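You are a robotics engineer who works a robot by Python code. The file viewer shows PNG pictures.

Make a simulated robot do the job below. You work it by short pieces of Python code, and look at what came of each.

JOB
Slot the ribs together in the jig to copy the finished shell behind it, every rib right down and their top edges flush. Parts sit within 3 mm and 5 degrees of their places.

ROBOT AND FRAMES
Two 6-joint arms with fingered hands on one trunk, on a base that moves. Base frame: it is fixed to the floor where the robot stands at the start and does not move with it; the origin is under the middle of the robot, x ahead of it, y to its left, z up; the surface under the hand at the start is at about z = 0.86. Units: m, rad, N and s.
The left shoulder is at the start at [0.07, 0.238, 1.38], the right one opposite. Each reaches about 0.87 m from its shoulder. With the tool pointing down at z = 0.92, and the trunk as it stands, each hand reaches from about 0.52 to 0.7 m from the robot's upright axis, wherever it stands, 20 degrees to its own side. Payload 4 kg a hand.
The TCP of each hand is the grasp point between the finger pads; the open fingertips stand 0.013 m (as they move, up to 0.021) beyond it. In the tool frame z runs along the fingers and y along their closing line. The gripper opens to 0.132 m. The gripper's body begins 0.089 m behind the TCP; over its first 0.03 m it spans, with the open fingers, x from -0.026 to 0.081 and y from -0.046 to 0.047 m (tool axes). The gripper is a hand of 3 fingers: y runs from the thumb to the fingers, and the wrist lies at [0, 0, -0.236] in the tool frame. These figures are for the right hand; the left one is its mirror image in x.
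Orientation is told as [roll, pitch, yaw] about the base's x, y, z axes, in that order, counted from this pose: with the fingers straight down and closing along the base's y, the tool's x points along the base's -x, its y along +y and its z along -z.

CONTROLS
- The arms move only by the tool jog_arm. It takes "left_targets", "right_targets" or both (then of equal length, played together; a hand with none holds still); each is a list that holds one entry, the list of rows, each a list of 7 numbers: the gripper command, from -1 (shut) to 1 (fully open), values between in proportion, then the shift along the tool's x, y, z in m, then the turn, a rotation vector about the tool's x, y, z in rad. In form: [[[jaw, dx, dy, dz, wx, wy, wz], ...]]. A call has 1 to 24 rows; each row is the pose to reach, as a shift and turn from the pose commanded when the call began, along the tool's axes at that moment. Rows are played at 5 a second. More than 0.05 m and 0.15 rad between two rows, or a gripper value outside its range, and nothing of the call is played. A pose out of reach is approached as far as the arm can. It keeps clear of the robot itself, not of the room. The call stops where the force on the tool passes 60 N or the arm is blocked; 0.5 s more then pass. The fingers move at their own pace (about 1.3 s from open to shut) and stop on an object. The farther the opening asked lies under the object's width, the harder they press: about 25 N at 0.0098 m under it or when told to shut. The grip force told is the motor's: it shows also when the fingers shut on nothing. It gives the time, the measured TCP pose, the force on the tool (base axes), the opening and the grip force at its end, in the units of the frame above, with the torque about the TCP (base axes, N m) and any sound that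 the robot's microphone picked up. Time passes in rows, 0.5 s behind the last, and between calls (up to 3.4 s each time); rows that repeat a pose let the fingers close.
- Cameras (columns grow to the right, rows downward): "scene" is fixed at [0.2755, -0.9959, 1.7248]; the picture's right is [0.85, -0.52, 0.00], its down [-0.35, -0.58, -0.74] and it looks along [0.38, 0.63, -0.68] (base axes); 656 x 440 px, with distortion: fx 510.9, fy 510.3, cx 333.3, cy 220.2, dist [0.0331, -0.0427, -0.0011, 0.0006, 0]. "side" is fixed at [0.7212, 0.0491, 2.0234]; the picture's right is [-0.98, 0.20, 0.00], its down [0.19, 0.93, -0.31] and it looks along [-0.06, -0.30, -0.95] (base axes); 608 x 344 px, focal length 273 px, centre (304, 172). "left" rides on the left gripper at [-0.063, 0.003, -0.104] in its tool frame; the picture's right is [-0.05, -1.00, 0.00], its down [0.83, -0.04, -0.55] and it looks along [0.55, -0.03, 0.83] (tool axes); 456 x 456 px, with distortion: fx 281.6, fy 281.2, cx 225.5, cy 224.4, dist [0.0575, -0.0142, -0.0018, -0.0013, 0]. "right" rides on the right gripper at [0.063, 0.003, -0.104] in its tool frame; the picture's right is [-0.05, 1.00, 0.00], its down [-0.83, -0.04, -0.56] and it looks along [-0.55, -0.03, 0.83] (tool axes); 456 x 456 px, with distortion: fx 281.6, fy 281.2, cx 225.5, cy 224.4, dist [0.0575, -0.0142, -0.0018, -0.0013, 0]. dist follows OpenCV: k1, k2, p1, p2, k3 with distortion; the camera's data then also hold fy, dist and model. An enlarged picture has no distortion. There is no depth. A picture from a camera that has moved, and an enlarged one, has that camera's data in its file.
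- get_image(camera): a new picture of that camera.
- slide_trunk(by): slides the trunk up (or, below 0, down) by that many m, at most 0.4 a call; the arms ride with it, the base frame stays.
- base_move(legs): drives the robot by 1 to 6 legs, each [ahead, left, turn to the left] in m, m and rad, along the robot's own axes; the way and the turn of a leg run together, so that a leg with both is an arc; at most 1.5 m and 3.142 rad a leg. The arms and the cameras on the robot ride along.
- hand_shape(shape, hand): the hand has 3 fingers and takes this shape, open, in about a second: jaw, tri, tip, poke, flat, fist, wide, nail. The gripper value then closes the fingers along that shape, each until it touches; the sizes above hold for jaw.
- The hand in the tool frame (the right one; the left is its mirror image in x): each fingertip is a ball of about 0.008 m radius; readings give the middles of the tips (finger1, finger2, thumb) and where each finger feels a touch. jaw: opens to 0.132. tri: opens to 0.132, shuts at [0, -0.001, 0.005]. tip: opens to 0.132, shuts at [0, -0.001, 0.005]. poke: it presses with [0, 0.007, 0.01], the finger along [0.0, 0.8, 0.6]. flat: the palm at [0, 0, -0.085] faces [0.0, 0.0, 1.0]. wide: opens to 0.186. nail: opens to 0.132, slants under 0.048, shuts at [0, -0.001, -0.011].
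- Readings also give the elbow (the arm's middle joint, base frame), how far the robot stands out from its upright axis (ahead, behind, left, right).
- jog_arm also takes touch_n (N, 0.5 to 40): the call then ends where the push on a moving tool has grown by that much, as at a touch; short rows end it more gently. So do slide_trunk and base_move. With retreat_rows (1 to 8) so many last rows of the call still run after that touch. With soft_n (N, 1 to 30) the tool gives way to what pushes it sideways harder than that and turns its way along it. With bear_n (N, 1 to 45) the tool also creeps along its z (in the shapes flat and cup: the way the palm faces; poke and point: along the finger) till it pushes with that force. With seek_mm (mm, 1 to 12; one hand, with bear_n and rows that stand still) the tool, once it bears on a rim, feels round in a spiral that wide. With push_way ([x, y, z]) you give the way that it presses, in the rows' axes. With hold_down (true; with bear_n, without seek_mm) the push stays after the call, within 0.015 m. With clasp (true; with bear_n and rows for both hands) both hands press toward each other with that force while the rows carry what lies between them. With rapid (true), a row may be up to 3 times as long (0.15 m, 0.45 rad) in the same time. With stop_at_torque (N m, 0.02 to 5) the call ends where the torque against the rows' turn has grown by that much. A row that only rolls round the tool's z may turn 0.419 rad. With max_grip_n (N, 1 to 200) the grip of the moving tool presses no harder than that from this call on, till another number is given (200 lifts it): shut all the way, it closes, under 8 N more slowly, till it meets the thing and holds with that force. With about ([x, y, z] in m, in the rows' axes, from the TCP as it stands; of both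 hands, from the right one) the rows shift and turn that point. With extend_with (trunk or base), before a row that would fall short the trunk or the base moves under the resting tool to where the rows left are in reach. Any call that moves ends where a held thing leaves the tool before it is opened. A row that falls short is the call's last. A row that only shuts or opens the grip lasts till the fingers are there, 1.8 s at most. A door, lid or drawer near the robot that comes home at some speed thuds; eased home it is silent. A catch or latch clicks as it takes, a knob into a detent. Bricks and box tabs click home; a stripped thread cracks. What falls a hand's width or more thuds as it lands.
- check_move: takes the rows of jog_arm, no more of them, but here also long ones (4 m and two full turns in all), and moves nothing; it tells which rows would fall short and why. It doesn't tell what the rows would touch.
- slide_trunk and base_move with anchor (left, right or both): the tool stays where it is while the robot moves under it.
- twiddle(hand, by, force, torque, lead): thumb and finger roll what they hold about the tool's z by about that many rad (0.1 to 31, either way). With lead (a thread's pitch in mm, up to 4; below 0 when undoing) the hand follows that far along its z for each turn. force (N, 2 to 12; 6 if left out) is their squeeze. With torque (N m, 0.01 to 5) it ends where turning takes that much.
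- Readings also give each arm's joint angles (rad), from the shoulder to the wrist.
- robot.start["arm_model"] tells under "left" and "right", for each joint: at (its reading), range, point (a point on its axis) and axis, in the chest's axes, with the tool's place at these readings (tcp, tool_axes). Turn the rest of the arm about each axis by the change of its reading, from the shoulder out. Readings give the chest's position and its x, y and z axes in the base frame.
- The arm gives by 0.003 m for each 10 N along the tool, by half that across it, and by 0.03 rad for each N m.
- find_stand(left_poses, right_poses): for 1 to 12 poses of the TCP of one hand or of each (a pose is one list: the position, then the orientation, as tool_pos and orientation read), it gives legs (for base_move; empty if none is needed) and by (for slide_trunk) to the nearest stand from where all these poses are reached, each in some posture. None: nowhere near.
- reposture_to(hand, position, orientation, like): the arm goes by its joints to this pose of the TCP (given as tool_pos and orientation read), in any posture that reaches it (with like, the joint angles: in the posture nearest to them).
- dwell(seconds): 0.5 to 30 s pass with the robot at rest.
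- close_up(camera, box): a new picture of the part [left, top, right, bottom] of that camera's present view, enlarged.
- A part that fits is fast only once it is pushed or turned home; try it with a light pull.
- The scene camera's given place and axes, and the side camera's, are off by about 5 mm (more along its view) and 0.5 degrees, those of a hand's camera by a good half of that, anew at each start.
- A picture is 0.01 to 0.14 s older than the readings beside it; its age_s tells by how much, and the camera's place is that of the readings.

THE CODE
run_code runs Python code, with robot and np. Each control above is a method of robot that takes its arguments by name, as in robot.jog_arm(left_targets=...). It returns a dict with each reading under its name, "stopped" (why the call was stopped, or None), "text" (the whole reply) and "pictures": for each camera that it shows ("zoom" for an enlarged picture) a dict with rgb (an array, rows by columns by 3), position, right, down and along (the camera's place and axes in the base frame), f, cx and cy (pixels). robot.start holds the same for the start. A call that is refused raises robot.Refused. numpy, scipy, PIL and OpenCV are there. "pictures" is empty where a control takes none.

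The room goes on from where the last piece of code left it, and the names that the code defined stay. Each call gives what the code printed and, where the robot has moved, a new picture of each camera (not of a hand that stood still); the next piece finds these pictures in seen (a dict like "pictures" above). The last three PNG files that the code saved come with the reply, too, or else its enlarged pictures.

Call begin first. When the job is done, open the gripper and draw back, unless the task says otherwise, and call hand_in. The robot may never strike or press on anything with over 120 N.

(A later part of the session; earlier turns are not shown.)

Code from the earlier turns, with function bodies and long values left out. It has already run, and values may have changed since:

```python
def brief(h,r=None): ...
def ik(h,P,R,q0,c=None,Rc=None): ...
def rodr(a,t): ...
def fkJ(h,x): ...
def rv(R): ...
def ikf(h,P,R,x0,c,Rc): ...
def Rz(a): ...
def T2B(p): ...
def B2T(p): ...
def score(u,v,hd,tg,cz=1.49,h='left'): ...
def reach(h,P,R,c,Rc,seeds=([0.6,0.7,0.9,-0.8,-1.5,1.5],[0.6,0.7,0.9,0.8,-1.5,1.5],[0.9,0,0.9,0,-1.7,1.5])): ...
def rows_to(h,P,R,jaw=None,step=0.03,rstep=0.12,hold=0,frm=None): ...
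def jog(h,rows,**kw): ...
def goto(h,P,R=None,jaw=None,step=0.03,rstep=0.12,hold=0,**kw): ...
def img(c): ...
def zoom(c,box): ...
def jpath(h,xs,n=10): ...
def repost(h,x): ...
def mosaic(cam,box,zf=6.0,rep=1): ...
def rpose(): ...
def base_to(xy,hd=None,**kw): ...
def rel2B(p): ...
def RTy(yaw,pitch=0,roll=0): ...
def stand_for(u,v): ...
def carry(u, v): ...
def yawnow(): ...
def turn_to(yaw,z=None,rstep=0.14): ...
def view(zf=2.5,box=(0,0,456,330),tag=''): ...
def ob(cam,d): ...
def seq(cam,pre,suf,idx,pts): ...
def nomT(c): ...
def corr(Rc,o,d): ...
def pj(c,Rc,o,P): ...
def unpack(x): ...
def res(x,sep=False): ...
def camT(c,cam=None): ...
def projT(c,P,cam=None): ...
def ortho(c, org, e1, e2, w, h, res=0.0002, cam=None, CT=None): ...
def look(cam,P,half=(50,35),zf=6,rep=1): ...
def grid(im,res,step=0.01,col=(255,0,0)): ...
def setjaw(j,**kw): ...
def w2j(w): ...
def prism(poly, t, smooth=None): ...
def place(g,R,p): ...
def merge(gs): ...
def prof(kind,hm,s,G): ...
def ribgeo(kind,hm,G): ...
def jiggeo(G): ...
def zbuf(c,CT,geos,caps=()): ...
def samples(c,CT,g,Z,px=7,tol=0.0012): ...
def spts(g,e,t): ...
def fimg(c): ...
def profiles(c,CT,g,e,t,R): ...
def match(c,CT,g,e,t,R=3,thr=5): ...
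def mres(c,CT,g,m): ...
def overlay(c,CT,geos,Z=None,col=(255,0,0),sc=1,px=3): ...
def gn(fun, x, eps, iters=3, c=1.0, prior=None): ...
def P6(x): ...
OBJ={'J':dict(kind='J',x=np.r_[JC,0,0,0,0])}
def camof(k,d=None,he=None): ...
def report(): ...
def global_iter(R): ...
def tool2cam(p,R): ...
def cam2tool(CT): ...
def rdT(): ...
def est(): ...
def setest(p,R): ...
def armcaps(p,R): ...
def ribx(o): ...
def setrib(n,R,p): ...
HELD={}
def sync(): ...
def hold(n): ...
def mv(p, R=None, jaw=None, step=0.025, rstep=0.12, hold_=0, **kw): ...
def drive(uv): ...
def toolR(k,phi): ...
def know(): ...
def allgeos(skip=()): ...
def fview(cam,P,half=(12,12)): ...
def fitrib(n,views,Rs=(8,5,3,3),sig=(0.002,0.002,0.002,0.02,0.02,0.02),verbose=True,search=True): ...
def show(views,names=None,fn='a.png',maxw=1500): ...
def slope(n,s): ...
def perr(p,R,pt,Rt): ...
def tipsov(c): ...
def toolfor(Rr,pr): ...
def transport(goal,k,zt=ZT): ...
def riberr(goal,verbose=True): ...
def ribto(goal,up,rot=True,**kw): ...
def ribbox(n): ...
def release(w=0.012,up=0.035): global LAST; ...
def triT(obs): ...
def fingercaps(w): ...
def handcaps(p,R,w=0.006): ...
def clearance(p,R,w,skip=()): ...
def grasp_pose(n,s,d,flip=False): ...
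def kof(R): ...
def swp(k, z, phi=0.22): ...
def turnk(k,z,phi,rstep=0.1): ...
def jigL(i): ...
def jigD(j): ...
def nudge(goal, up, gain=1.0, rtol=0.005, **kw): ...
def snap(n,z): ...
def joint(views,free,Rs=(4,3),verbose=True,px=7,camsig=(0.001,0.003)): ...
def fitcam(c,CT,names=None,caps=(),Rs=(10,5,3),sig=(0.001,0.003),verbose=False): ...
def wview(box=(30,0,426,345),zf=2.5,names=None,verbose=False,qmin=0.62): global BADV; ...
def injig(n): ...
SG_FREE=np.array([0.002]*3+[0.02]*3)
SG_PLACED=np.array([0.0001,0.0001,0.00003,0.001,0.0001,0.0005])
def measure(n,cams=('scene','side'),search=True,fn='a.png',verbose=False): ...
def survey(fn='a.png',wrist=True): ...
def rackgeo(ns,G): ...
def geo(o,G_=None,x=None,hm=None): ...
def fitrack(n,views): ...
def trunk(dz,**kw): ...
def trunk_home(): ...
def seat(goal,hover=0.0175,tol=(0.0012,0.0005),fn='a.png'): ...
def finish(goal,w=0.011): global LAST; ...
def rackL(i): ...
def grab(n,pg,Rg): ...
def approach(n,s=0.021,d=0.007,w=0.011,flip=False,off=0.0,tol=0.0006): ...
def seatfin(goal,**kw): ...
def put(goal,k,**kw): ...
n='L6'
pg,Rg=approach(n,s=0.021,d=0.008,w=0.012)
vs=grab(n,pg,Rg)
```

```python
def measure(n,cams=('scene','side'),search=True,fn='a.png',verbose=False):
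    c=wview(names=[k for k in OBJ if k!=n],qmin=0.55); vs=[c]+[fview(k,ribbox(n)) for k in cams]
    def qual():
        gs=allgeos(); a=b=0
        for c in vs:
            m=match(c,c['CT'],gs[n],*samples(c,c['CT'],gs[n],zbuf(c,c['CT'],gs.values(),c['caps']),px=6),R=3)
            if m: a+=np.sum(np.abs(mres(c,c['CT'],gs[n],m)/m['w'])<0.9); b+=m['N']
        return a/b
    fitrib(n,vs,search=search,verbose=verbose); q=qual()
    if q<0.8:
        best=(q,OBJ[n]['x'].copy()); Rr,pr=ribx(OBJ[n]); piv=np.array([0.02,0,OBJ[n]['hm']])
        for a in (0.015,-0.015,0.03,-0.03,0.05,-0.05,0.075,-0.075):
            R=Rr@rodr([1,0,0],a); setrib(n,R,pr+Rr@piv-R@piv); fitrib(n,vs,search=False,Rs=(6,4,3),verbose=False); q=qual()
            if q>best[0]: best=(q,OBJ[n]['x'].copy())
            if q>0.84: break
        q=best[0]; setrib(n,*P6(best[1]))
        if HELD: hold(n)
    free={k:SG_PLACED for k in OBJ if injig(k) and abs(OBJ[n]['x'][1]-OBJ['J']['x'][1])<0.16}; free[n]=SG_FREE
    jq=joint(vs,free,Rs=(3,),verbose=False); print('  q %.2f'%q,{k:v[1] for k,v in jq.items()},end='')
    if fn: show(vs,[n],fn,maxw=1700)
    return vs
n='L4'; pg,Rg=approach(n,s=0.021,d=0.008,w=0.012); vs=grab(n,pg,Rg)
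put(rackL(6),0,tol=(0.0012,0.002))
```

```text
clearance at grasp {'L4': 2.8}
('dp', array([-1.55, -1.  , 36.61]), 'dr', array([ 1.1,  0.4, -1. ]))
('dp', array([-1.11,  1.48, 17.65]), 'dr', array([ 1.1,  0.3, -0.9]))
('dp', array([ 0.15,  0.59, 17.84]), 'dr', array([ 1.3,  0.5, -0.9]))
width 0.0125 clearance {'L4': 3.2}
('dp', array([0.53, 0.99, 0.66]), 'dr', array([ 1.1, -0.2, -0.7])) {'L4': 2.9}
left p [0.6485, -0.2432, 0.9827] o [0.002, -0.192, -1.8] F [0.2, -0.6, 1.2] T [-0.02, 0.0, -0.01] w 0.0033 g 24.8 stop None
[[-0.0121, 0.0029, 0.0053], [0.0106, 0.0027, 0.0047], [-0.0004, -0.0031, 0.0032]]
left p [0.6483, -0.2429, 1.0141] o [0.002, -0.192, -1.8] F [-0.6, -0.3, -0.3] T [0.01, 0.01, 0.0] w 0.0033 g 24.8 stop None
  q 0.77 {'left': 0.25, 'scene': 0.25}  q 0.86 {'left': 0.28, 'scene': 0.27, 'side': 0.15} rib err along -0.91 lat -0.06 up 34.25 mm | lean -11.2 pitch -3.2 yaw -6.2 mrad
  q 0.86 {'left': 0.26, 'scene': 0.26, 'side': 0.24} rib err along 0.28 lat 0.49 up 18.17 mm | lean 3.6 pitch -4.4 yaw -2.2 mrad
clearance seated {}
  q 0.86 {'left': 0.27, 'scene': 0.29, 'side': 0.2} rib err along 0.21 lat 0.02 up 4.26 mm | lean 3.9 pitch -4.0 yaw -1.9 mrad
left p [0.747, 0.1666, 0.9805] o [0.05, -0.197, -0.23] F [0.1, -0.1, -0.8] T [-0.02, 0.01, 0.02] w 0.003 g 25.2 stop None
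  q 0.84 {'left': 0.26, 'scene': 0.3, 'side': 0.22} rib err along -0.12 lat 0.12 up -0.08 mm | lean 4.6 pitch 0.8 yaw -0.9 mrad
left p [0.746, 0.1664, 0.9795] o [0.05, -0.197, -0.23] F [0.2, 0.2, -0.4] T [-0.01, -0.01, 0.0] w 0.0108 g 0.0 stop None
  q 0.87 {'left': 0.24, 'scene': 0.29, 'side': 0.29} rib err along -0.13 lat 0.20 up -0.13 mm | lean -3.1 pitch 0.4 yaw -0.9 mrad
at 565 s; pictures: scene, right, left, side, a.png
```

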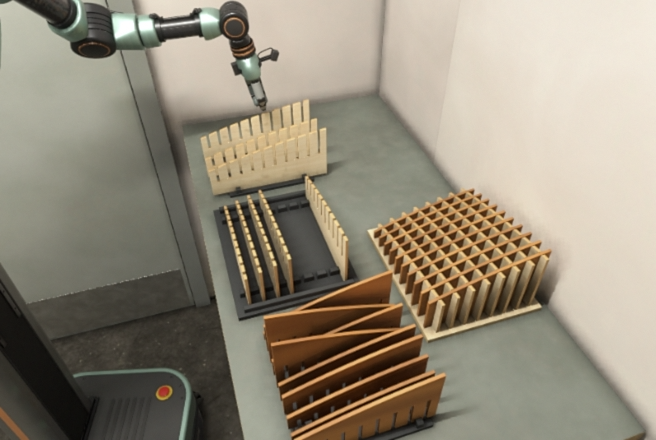

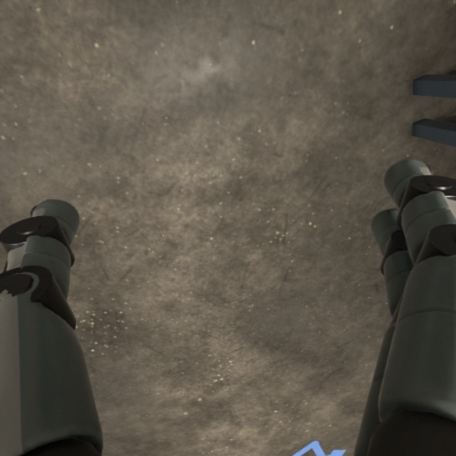

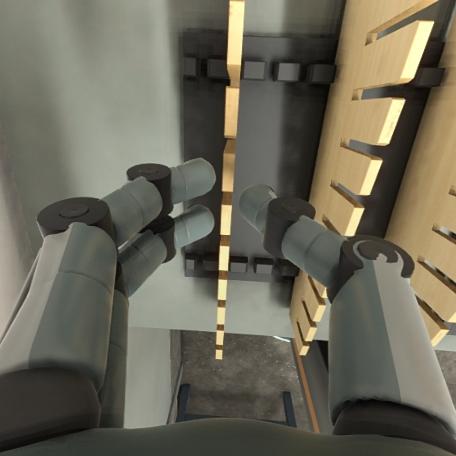

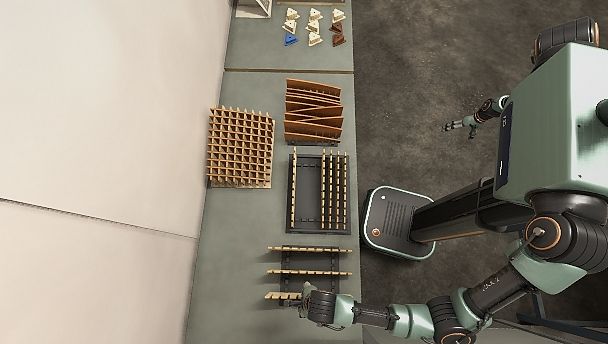

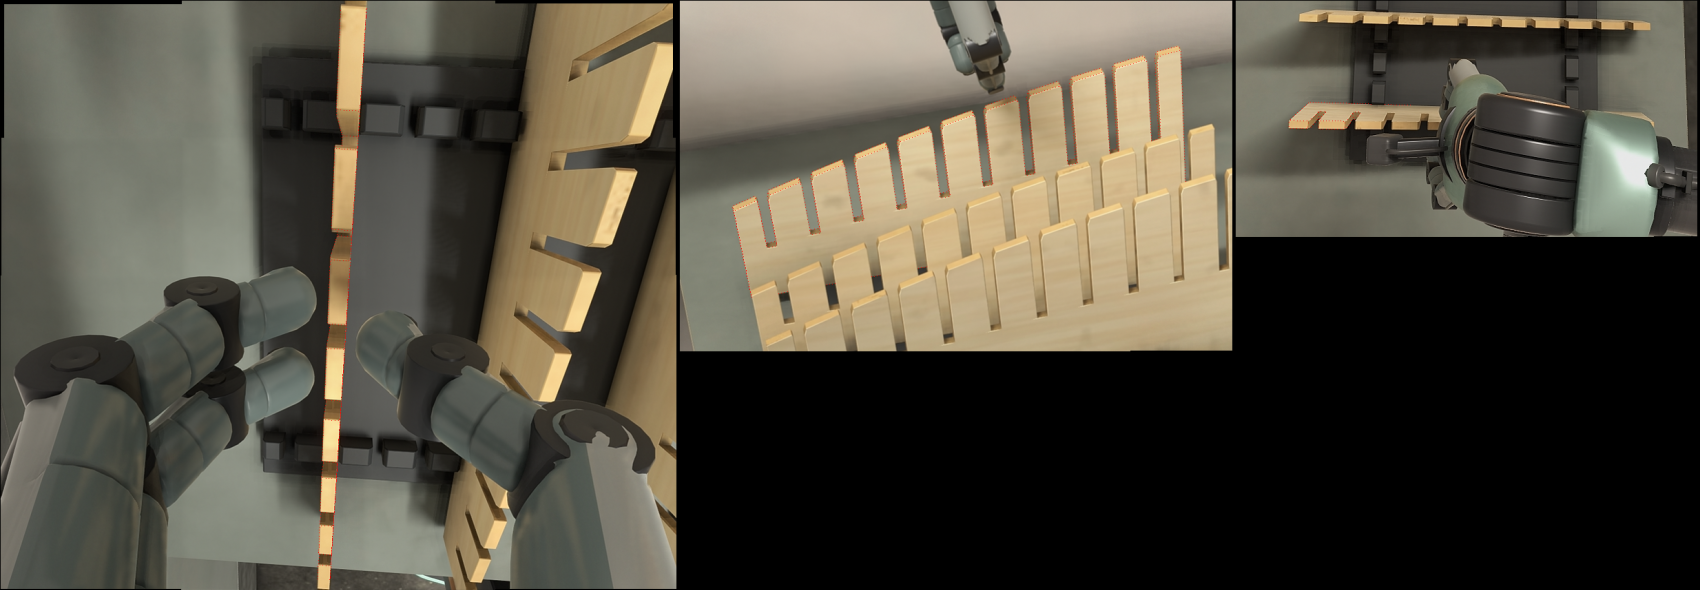

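```python
n='L5'; pg,Rg=approach(n,s=0.021,d=0.007,w=0.012); vs=grab(n,pg,Rg)
put(jigL(4),-1)
```

```text
clearance at grasp {'L5': 2.8}
('dp', array([-0.48,  4.66, 33.21]), 'dr', array([-6.8, -1. ,  1.6]))
('dp', array([ 0.49,  0.09, 18.47]), 'dr', array([ 0.1, -1.9,  2. ]))
width 0.0118 clearance {'L5': 2.8}
('dp', array([ 0.02, -0.2 ,  0.58]), 'dr', array([ 0.3, -1.8,  2.3])) {'L5': 2.5}
left p [0.7298, 0.0884, 0.968] o [0.002, -0.198, -0.229] F [0.0, 0.2, 0.2] T [0.01, -0.01, -0.02] w 0.0019 g 25.4 stop None
[[-0.012, 0.0041, 0.0054], [0.0121, 0.0043, 0.0052], [-0.0004, -0.002, 0.0039]]
left p [0.73, 0.0863, 1.0027] o [0.002, -0.198, -0.229] F [0.1, 0.5, -0.6] T [0.0, -0.01, 0.02] w 0.0019 g 25.0 stop None
  q 0.79 {'left': 0.34, 'scene': 0.33}  q 0.91 {'left': 0.21, 'scene': 0.28, 'side': 0.18} rib err along -0.24 lat -0.73 up 34.52 mm | lean -1.1 pitch 2.1 yaw 5.0 mrad
  q 0.90 {'left': 0.22, 'scene': 0.27, 'side': 0.16} rib err along -0.85 lat 0.10 up 17.66 mm | lean -0.7 pitch 1.6 yaw 5.0 mrad
  q 0.91 {'left': 0.2, 'scene': 0.27, 'side': 0.18} rib err along -0.16 lat 0.53 up 17.42 mm | lean -1.1 pitch 1.6 yaw -3.8 mrad
clearance seated {'L6': 1.5}
  q 0.89 {'left': 0.22, 'scene': 0.28, 'side': 0.16} rib err along -0.70 lat 0.36 up 5.48 mm | lean -4.6 pitch 21.5 yaw 0.9 mrad
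STOPPED the force on the tool changed by as much as was asked; the commanded pose is now the measured one
left p [0.6181, -0.2366, 0.9712] o [0.033, -0.192, -1.806] F [0.0, -0.5, -0.1] T [-0.02, 0.03, -0.01] w 0.0021 g 24.9 stop the force on the tool changed by as much as was asked; the commanded pose is now the measured one
  q 0.91 {'left': 0.21, 'scene': 0.27, 'side': 0.19} rib err along -0.12 lat 0.23 up 0.16 mm | lean -10.8 pitch -0.5 yaw 2.0 mrad
left p [0.6174, -0.2377, 0.9706] o [0.033, -0.19, -1.806] F [0.0, -0.2, -0.2] T [0.01, 0.0, 0.03] w 0.0114 g 0.1 stop None
  q 0.92 {'left': 0.22, 'scene': 0.27, 'side': 0.18} rib err along -0.17 lat 0.18 up 0.15 mm | lean -0.9 pitch 0.2 yaw 1.6 mrad
at 611 s; pictures: scene, right, left, side, a.png
```

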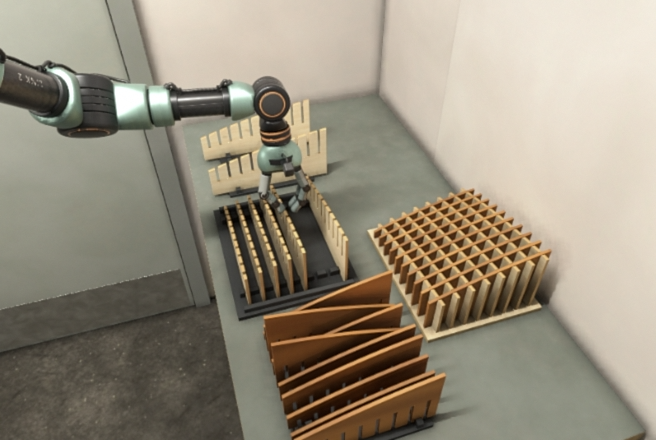

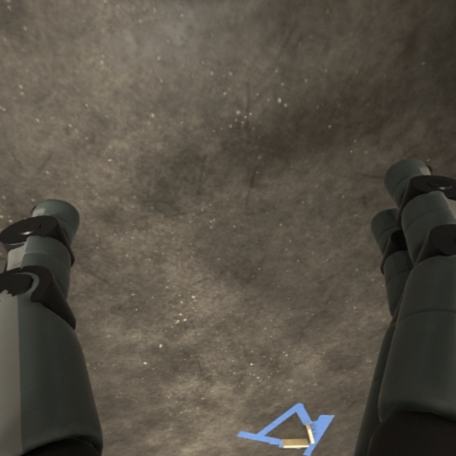

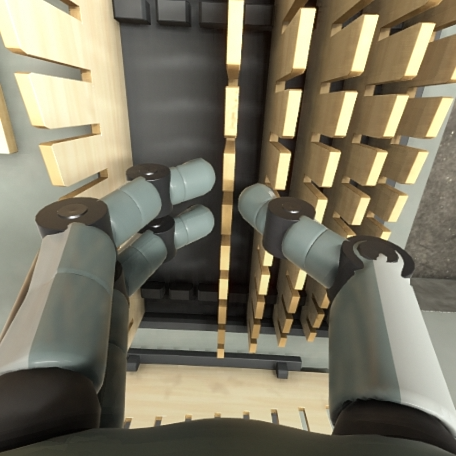

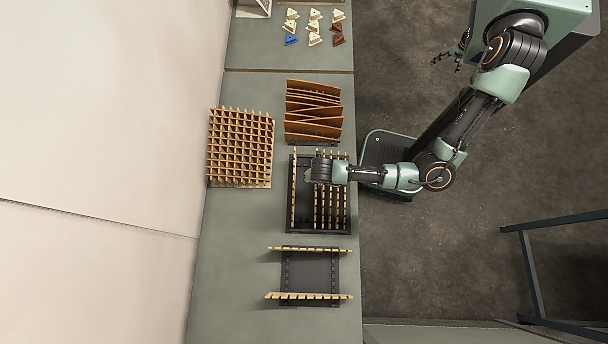

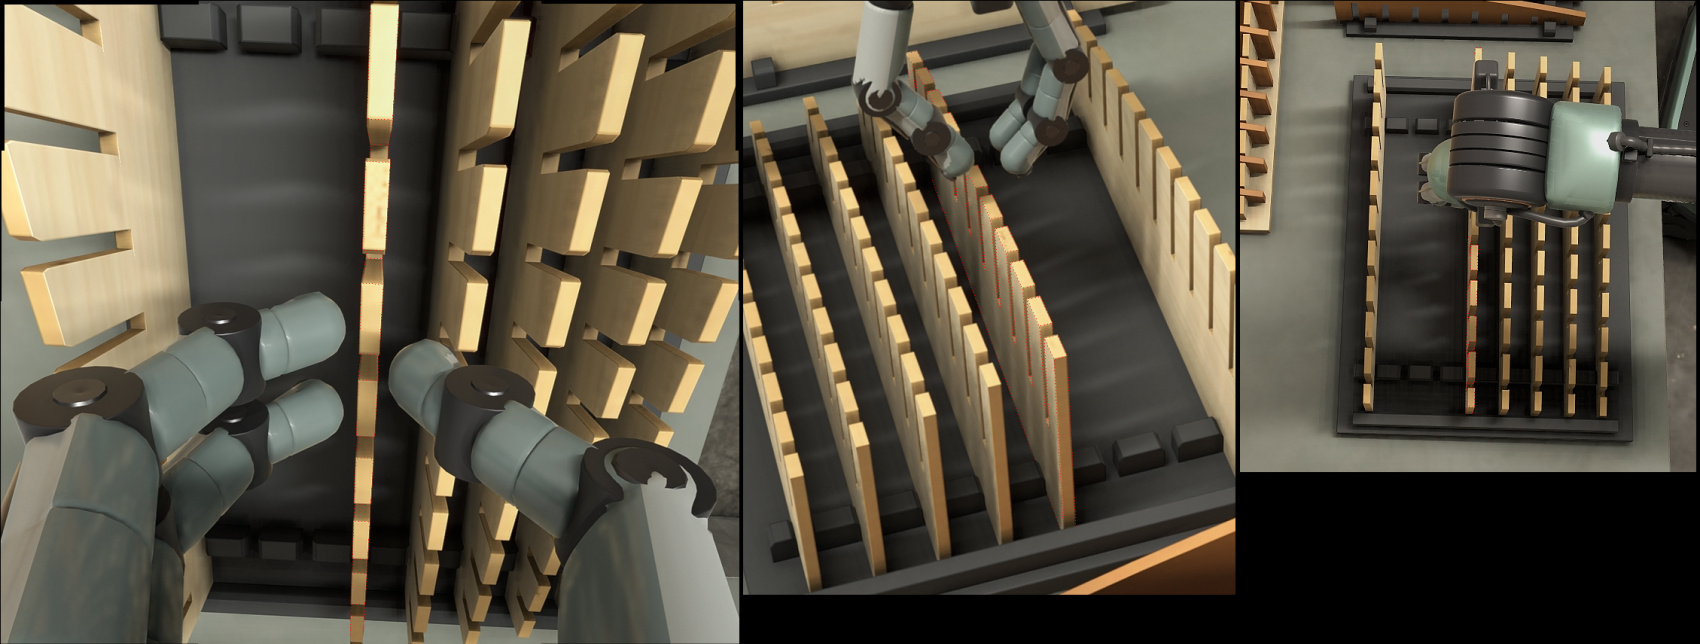

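```python
def jigLb(i): R,p=jigL(i); return R,p+R@[0.0002,0,0]
n='L1'; pg,Rg=approach(n,s=0.021,d=0.0068,w=0.012); vs=grab(n,pg,Rg)
put(jigLb(5),-1)
```

```text
clearance at grasp {'L1': 2.8}
('dp', array([-2.57,  0.9 , 37.81]), 'dr', array([-1. ,  0.3, -1. ]))
('dp', array([ 0.56,  0.22, 18.53]), 'dr', array([ 5.9, -1.3, -0.1]))
width 0.0119 clearance {'L1': 2.6}
('dp', array([ 0.39, -0.18,  0.4 ]), 'dr', array([ 5.7, -1. , -0.2])) {'L1': 2.8}
left p [0.7059, -0.2563, 0.9777] o [0.002, -0.19, -1.8] F [0.3, -0.3, 0.2] T [0.01, 0.0, 0.0] w 0.0031 g 25.2 stop None
[[-0.0118, 0.0026, 0.0042], [0.0118, 0.0023, 0.0054], [-0.0006, -0.0028, 0.0034]]
left p [0.7067, -0.2581, 1.0096] o [0.002, -0.19, -1.8] F [-0.7, 0.9, -0.6] T [0.02, 0.0, 0.01] w 0.0029 g 24.5 stop None
 cam left n 1250/1323 med 0.39 q 0.71 d [-3.2 -0.2 -0.1 -0.1 -1.1 -0.2]
  q 0.84 {'left': 0.28, 'scene': 0.29}  q 0.89 {'left': 0.22, 'scene': 0.27, 'side': 0.19} rib err along -0.56 lat 4.51 up 32.51 mm | lean -11.3 pitch -0.1 yaw -6.5 mrad
  q 0.90 {'left': 0.22, 'scene': 0.28, 'side': 0.23} rib err along 0.19 lat -0.60 up 17.41 mm | lean -4.5 pitch -2.9 yaw 1.9 mrad
clearance seated {'L5': 0.3}
  q 0.92 {'left': 0.22, 'scene': 0.27, 'side': 0.21} rib err along 0.47 lat -0.26 up 4.34 mm | lean -1.6 pitch -4.6 yaw 0.3 mrad
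left p [0.6454, -0.2454, 0.9766] o [0.042, -0.19, -1.797] F [-0.1, 1.2, -0.6] T [0.01, 0.01, 0.05] w 0.0028 g 25.3 stop None
  q 0.92 {'left': 0.23, 'scene': 0.27, 'side': 0.2} rib err along 0.16 lat -0.28 up 0.06 mm | lean -1.4 pitch -0.3 yaw 0.4 mrad
left p [0.6452, -0.2456, 0.9767] o [0.042, -0.19, -1.797] F [0.6, -0.4, -0.5] T [0.03, -0.02, 0.0] w 0.0112 g 0.1 stop None
  q 0.91 {'left': 0.22, 'scene': 0.26, 'side': 0.19} rib err along 0.29 lat -0.34 up 0.18 mm | lean -1.6 pitch -0.6 yaw 0.2 mrad
at 649 s; pictures: scene, right, left, side, a.png
```

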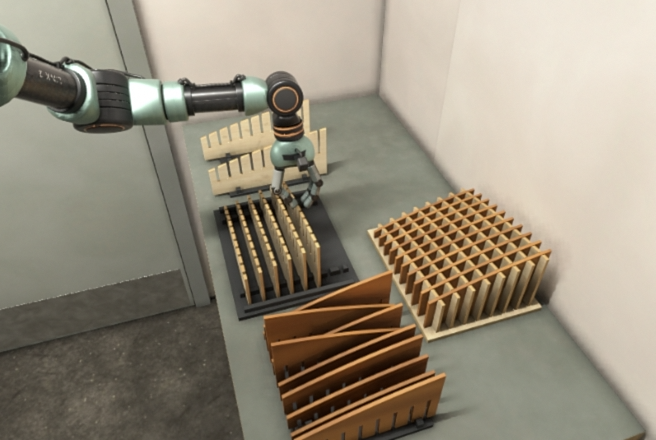

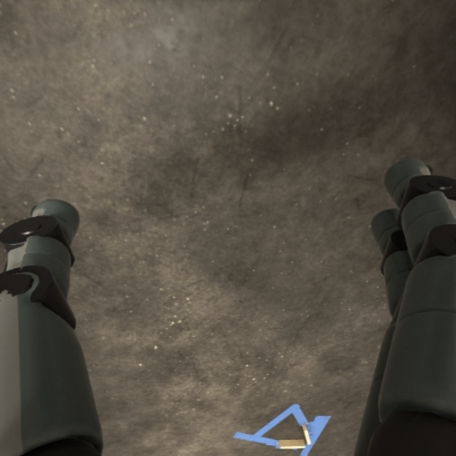

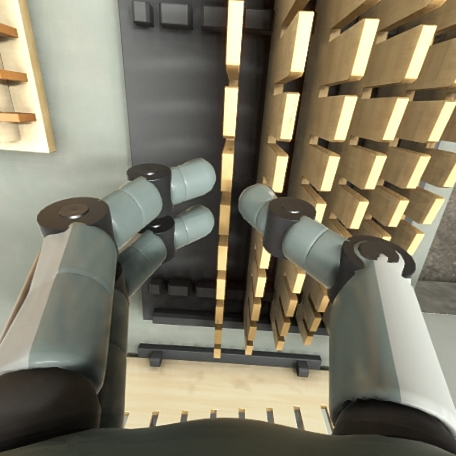

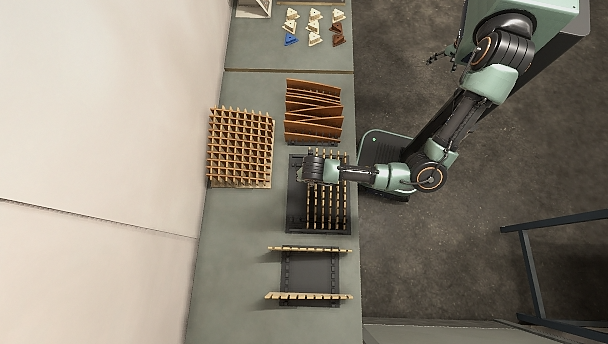

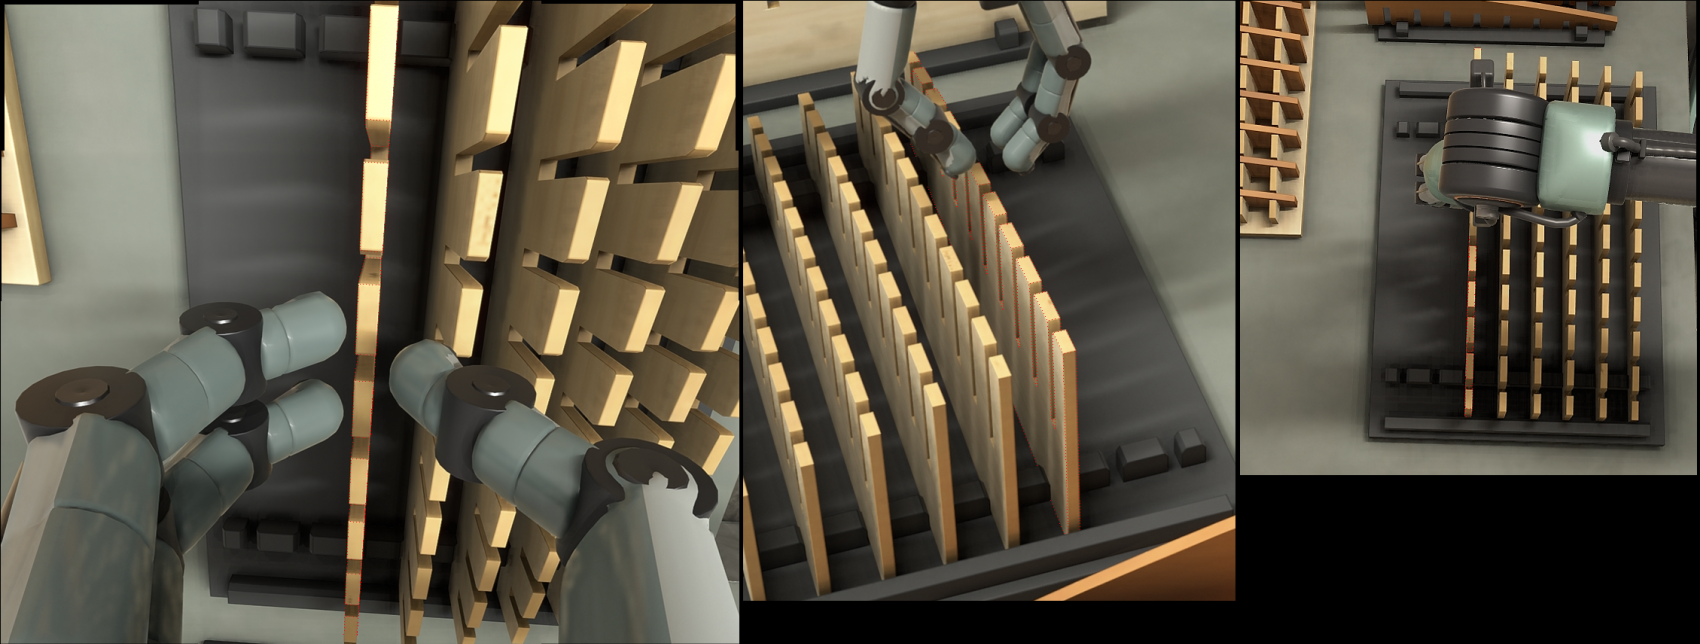

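```python
def seat(goal,hover=0.0175,tol=(0.0012,0.0005),fn='a.png',wrel=0.0095):
    n=HELD['n']
    r=ribto(goal,0.035,step=0.012,touch_n=4); assert 'bad' not in r
    vs=measure(n,fn=fn); riberr(goal)
    for i in range(8):
        r=nudge(goal,hover,gain=1 if i==0 else 0.6,step=0.006,touch_n=4); assert 'bad' not in r
        vs=measure(n,fn=fn); dp,dr=riberr(goal)
        if abs(dp[1])+abs(dr[2])*0.12<tol[0] and abs(dp[0])<tol[1] and abs(dr[0])<0.01 and abs(dr[1])<0.007: break
    else: raise RuntimeError('not aligned')
    pt,Rt=toolfor(goal[0],goal[1]); cl=clearance(pt,Rt,wrel,skip=[n]); print('clearance seated',cl); assert min(list(cl.values())+[9])>-0.3
    r=trunk(-(dp[2]-0.004),touch_n=5); vs=measure(n,fn=fn); dp,dr=riberr(goal); assert 'bad' not in r
    r=trunk(-(dp[2]+0.0001),touch_n=4); brief('left')
    vs=measure(n,fn=fn); return riberr(goal)
def seatfin(goal,**kw):
    dp,dr=seat(goal,**kw)
    assert abs(dp[2])<0.0012 and abs(dr[0])<0.02 and abs(dr[1])<0.006,'not seated'
    return finish(goal,w=0.0098)
n='L4'; pg,Rg=approach(n,s=0.021,d=0.0063,w=0.012); vs=grab(n,pg,Rg)
put(jigLb(6),-1)
```

```text
clearance at grasp {'L4': 2.8}
('dp', array([ 0.78,  0.56, 36.79]), 'dr', array([-0.4, -7. , -1.8]))
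('dp', array([ 0.98, -0.4 , 18.21]), 'dr', array([ 0.8,  1.5, -1.5]))
width 0.012 clearance {'L4': 2.4}
 cam left n 953/996 med 0.34 q 0.71 d [2.3 0.2 0.4 0.4 0.2 0.3]
('dp', array([ 0.67, -0.69, -0.28]), 'dr', array([ 1.1,  1.9, -1.4])) {'L4': 2.1}
left p [0.7483, 0.1674, 0.9804] o [0.005, -0.188, -0.228] F [-0.7, -0.1, 0.0] T [0.05, 0.0, -0.03] w 0.0036 g 24.9 stop None
[[-0.0117, 0.0029, 0.0043], [0.0123, 0.0031, 0.0046], [-0.0003, -0.0024, 0.002]]
left p [0.7495, 0.1673, 1.0146] o [0.004, -0.19, -0.228] F [0.9, -0.6, -0.9] T [0.01, 0.05, 0.01] w 0.0036 g 24.5 stop None
 cam left n 648/683 med 0.35 q 0.69 d [-0.2 -0.7  0.1 -0.6  1.9  1.4]
  q 0.88 {'left': 0.3, 'scene': 0.25}  q 0.90 {'left': 0.25, 'scene': 0.29, 'side': 0.18} rib err along 1.61 lat -0.36 up 33.98 mm | lean -7.1 pitch -1.7 yaw -5.7 mrad
  q 0.90 {'left': 0.25, 'scene': 0.28, 'side': 0.18} rib err along 1.37 lat 0.59 up 17.84 mm | lean -7.1 pitch -3.7 yaw -0.0 mrad
  q 0.89 {'left': 0.25, 'scene': 0.29, 'side': 0.21} rib err along -0.23 lat 0.47 up 17.62 mm | lean 2.6 pitch 1.3 yaw -0.1 mrad
clearance seated {'L1': 1.5}
  q 0.88 {'left': 0.24, 'scene': 0.29, 'side': 0.21} rib err along -0.58 lat -0.08 up 5.67 mm | lean 4.6 pitch 16.7 yaw 1.4 mrad
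STOPPED the force on the tool changed by as much as was asked; the commanded pose is now the measured one
left p [0.6751, -0.2529, 0.9856] o [0.048, -0.186, -1.799] F [0.0, 0.4, -0.5] T [-0.02, -0.01, 0.04] w 0.0035 g 25.1 stop the force on the tool changed by as much as was asked; the commanded pose is now the measured one
  q 0.91 {'left': 0.24, 'scene': 0.28, 'side': 0.2} rib err along -0.05 lat 0.10 up 2.22 mm | lean 4.3 pitch 6.1 yaw 3.2 mrad
Traceback (most recent call last):
  File "code61", line 20, in <module>
    put(jigLb(6),-1)
    ~~~^^^^^^^^^^^^^
  File "code56", line 6, in put
    def put(goal,k,**kw): transport(goal,k); return seatfin(goal,**kw)
                                                    ~~~~~~~^^^^^^^^^^^
  File "code61", line 17, in seatfin
    assert abs(dp[2])<0.0012 and abs(dr[0])<0.02 and abs(dr[1])<0.006,'not seated'
           ^^^^^^^^^^^^^^^^^^^^^^^^^^^^^^^^^^^^^^^^^^^^^^^^^^^^^^^^^^
AssertionError: not seated
at 694 s; pictures: scene, right, left, side, a.png
```

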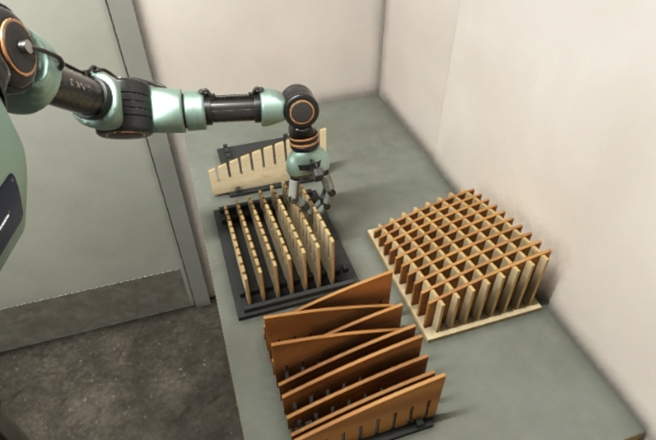

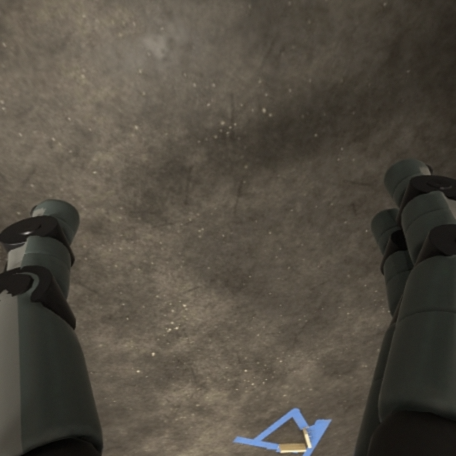

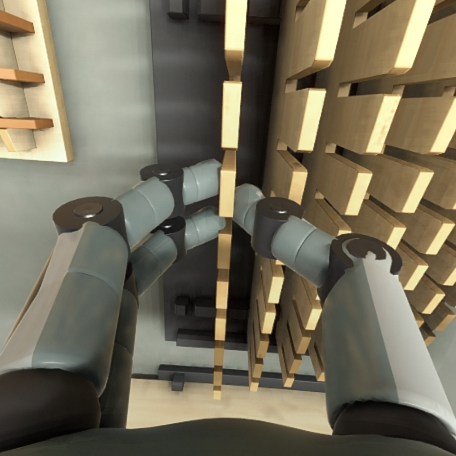

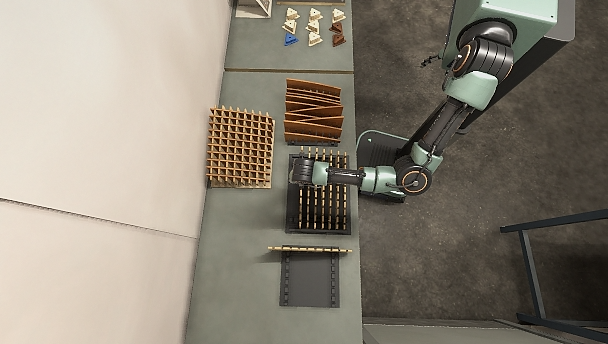

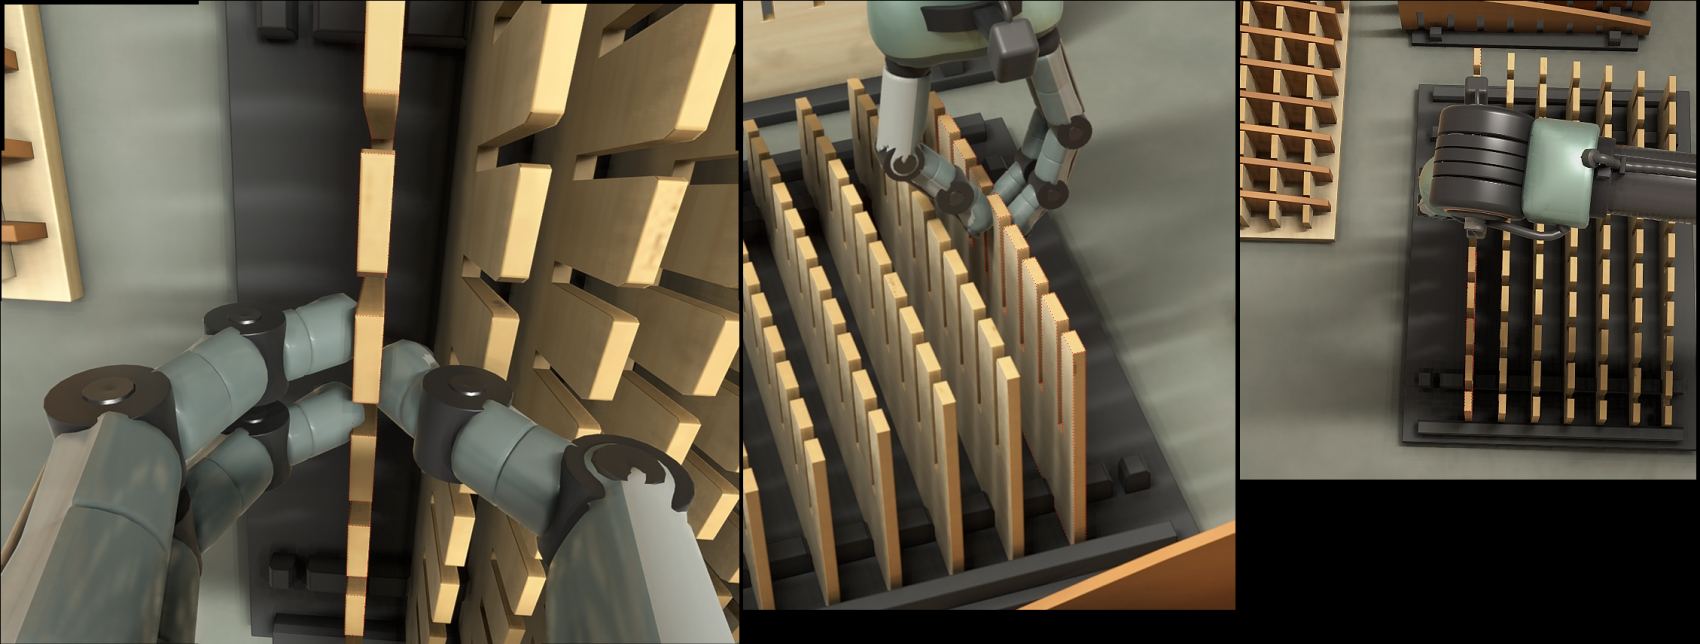

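```python
goal=jigLb(6)
def settle(goal):
    for i in range(4):
        dp,dr=riberr(goal,False)
        if abs(dp[2])<0.0006 and abs(dr[1])<0.004: return dp,dr
        r=trunk(-max(dp[2],0.001),touch_n=6); brief('left'); measure(HELD['n']); riberr(goal)
    raise RuntimeError('not seated')
settle(goal); finish(goal,w=0.0098)
```

```text
left p [0.6754, -0.2532, 0.983] o [0.052, -0.186, -1.8] F [0.1, 1.7, 0.4] T [0.0, 0.03, 0.04] w 0.0035 g 25.3 stop None
  q 0.89 {'left': 0.25, 'scene': 0.29, 'side': 0.17} rib err along 0.57 lat 0.12 up 0.13 mm | lean 3.0 pitch 0.6 yaw 3.2 mrad
left p [0.6745, -0.2524, 0.9826] o [0.05, -0.183, -1.799] F [-0.2, 0.2, -0.1] T [-0.03, 0.02, -0.02] w 0.0086 g 0.1 stop None
  q 0.93 {'left': 0.25, 'scene': 0.28, 'side': 0.19} rib err along 0.67 lat 0.06 up 0.23 mm | lean -1.5 pitch -0.7 yaw 3.3 mrad
at 700 s; pictures: scene, right, left, side, a.png
```

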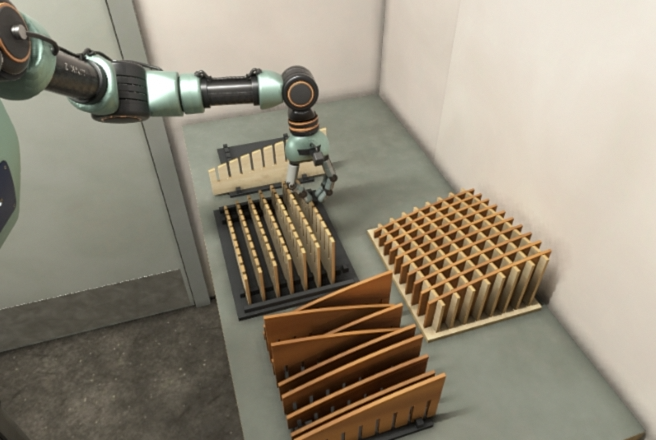

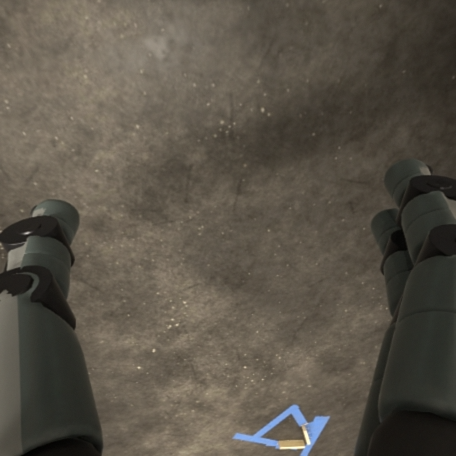

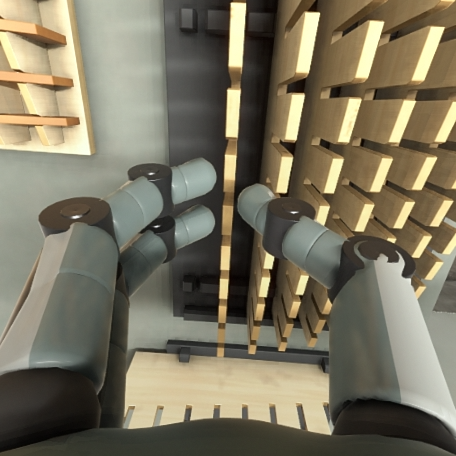

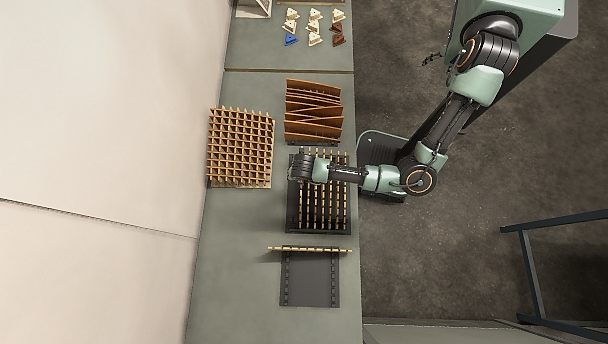

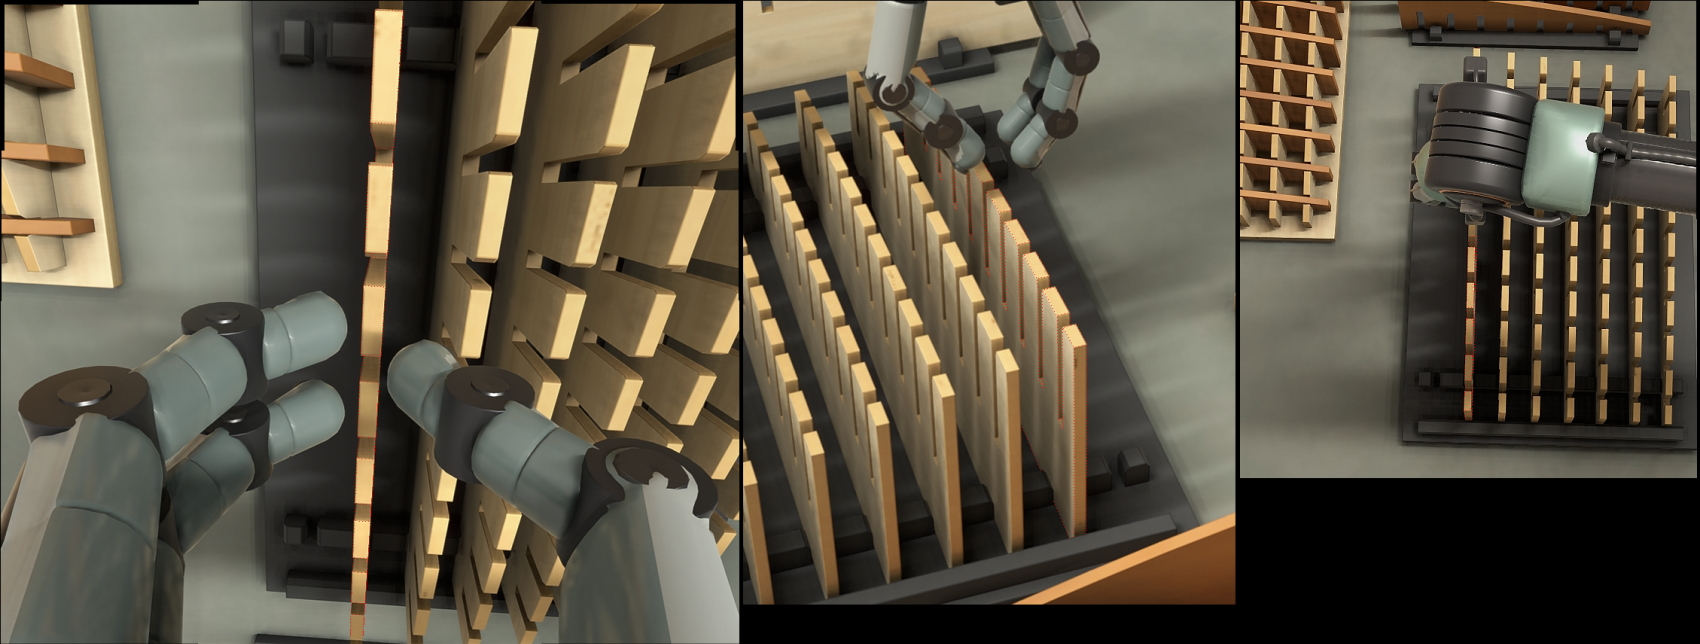

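```python
def seatfin(goal,**kw):
    seat(goal,**kw); dp,dr=settle(goal); assert abs(dr[0])<0.02
    return finish(goal,w=0.0098)
n='L7'; pg,Rg=approach(n,s=0.021,d=0.0063,w=0.012); vs=grab(n,pg,Rg)
put(jigLb(7),-1)
mv(est()[0]+[0,0,0.05]); vs=survey()
```

```text
clearance at grasp {'L7': 2.8}
('dp', array([ 1.96, -0.72, 33.92]), 'dr', array([-0.7,  2.4, -3.5]))
 cam left n 1689/1728 med 0.37 q 0.72 d [ 1.6 -0.4 -0.8  2.   0.6 -3.4]
('dp', array([ 0.55, -1.52, 18.69]), 'dr', array([-0.8,  1.9, -3.4]))
('dp', array([ 0.6 , -0.03, 18.87]), 'dr', array([-0.8,  2.4, -3.5]))
width 0.0127 clearance {'L7': 3.1}
('dp', array([ 0.11, -0.04, -0.83]), 'dr', array([-0.9,  2.4,  4.9])) {'L7': 3.0}
left p [0.712, 0.01, 0.9879] o [-0.001, -0.195, -0.22] F [0.5, 0.2, 0.0] T [0.04, 0.02, 0.02] w 0.004 g 24.9 stop None
[[-0.0116, 0.0038, 0.0041], [0.0117, 0.0048, 0.0038], [-0.0001, -0.0014, 0.0031]]
left p [0.7098, 0.0107, 1.019] o [-0.001, -0.195, -0.22] F [0.4, -0.3, -1.4] T [0.01, 0.0, -0.01] w 0.004 g 24.8 stop None
  q 0.85 {'left': 0.33, 'scene': 0.31}  q 0.86 {'left': 0.26, 'scene': 0.33, 'side': 0.2} rib err along -2.57 lat -1.51 up 34.73 mm | lean -3.6 pitch 0.8 yaw 11.6 mrad
  q 0.89 {'left': 0.26, 'scene': 0.32, 'side': 0.2} rib err along 1.05 lat 1.10 up 18.41 mm | lean -4.6 pitch -0.8 yaw 3.5 mrad
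  q 0.89 {'left': 0.26, 'scene': 0.33, 'side': 0.21} rib err along 0.37 lat 0.05 up 17.20 mm | lean -4.6 pitch -1.0 yaw 3.6 mrad
clearance seated {'L4': 1.2}
  q 0.92 {'left': 0.27, 'scene': 0.33, 'side': 0.2} rib err along 0.05 lat 0.09 up 4.09 mm | lean -4.5 pitch -0.9 yaw 3.3 mrad
STOPPED the force on the tool changed by as much as was asked; the commanded pose is now the measured one
left p [0.7063, -0.2574, 0.9895] o [0.032, -0.203, -1.799] F [-0.5, 0.8, -1.0] T [0.02, -0.02, 0.01] w 0.0034 g 24.8 stop the force on the tool changed by as much as was asked; the commanded pose is now the measured one
  q 0.92 {'left': 0.28, 'scene': 0.33, 'side': 0.19} rib err along -0.07 lat 0.15 up 0.03 mm | lean -1.8 pitch 0.5 yaw 3.7 mrad
left p [0.7054, -0.2584, 0.9888] o [0.032, -0.203, -1.799] F [-0.1, -0.1, 0.1] T [-0.02, -0.02, -0.01] w 0.0081 g 0.1 stop None
  q 0.93 {'left': 0.26, 'scene': 0.33, 'side': 0.2} rib err along 0.02 lat 0.11 up 0.09 mm | lean -0.1 pitch 0.1 yaw 1.2 mrad
 joint {'left': (3042, 0.24, 0.87), 'scene': (4192, 0.3, 0.85), 'side': (884, 0.18, 0.89)}
 L0 slot 2: along 0.38 lat 0.51 up 0.20 | lean 0.0 pitch 0.4 yaw 0.4
 L1 slot 5: along 0.15 lat -0.13 up 0.14 | lean 0.7 pitch 0.7 yaw 0.6
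 L2 slot 0: along -0.22 lat 0.10 up 0.22 | lean -1.8 pitch 0.1 yaw -1.1
 L3 slot 1: along 0.05 lat -0.03 up 0.28 | lean -0.9 pitch 0.4 yaw 0.3
 L4 slot 6: along 0.61 lat 0.23 up 0.21 | lean 0.3 pitch 0.2 yaw 3.2
 L5 slot 4: along -0.42 lat 0.31 up 0.21 | lean 0.3 pitch 0.6 yaw 1.8
 L6 slot 3: along -0.11 lat 0.06 up 0.28 | lean 0.4 pitch 0.5 yaw 2.4
 L7 slot 7: along 0.23 lat 0.13 up 0.20 | lean -0.1 pitch 0.4 yaw 1.3
at 751 s; pictures: scene, right, left, side, a.png
```

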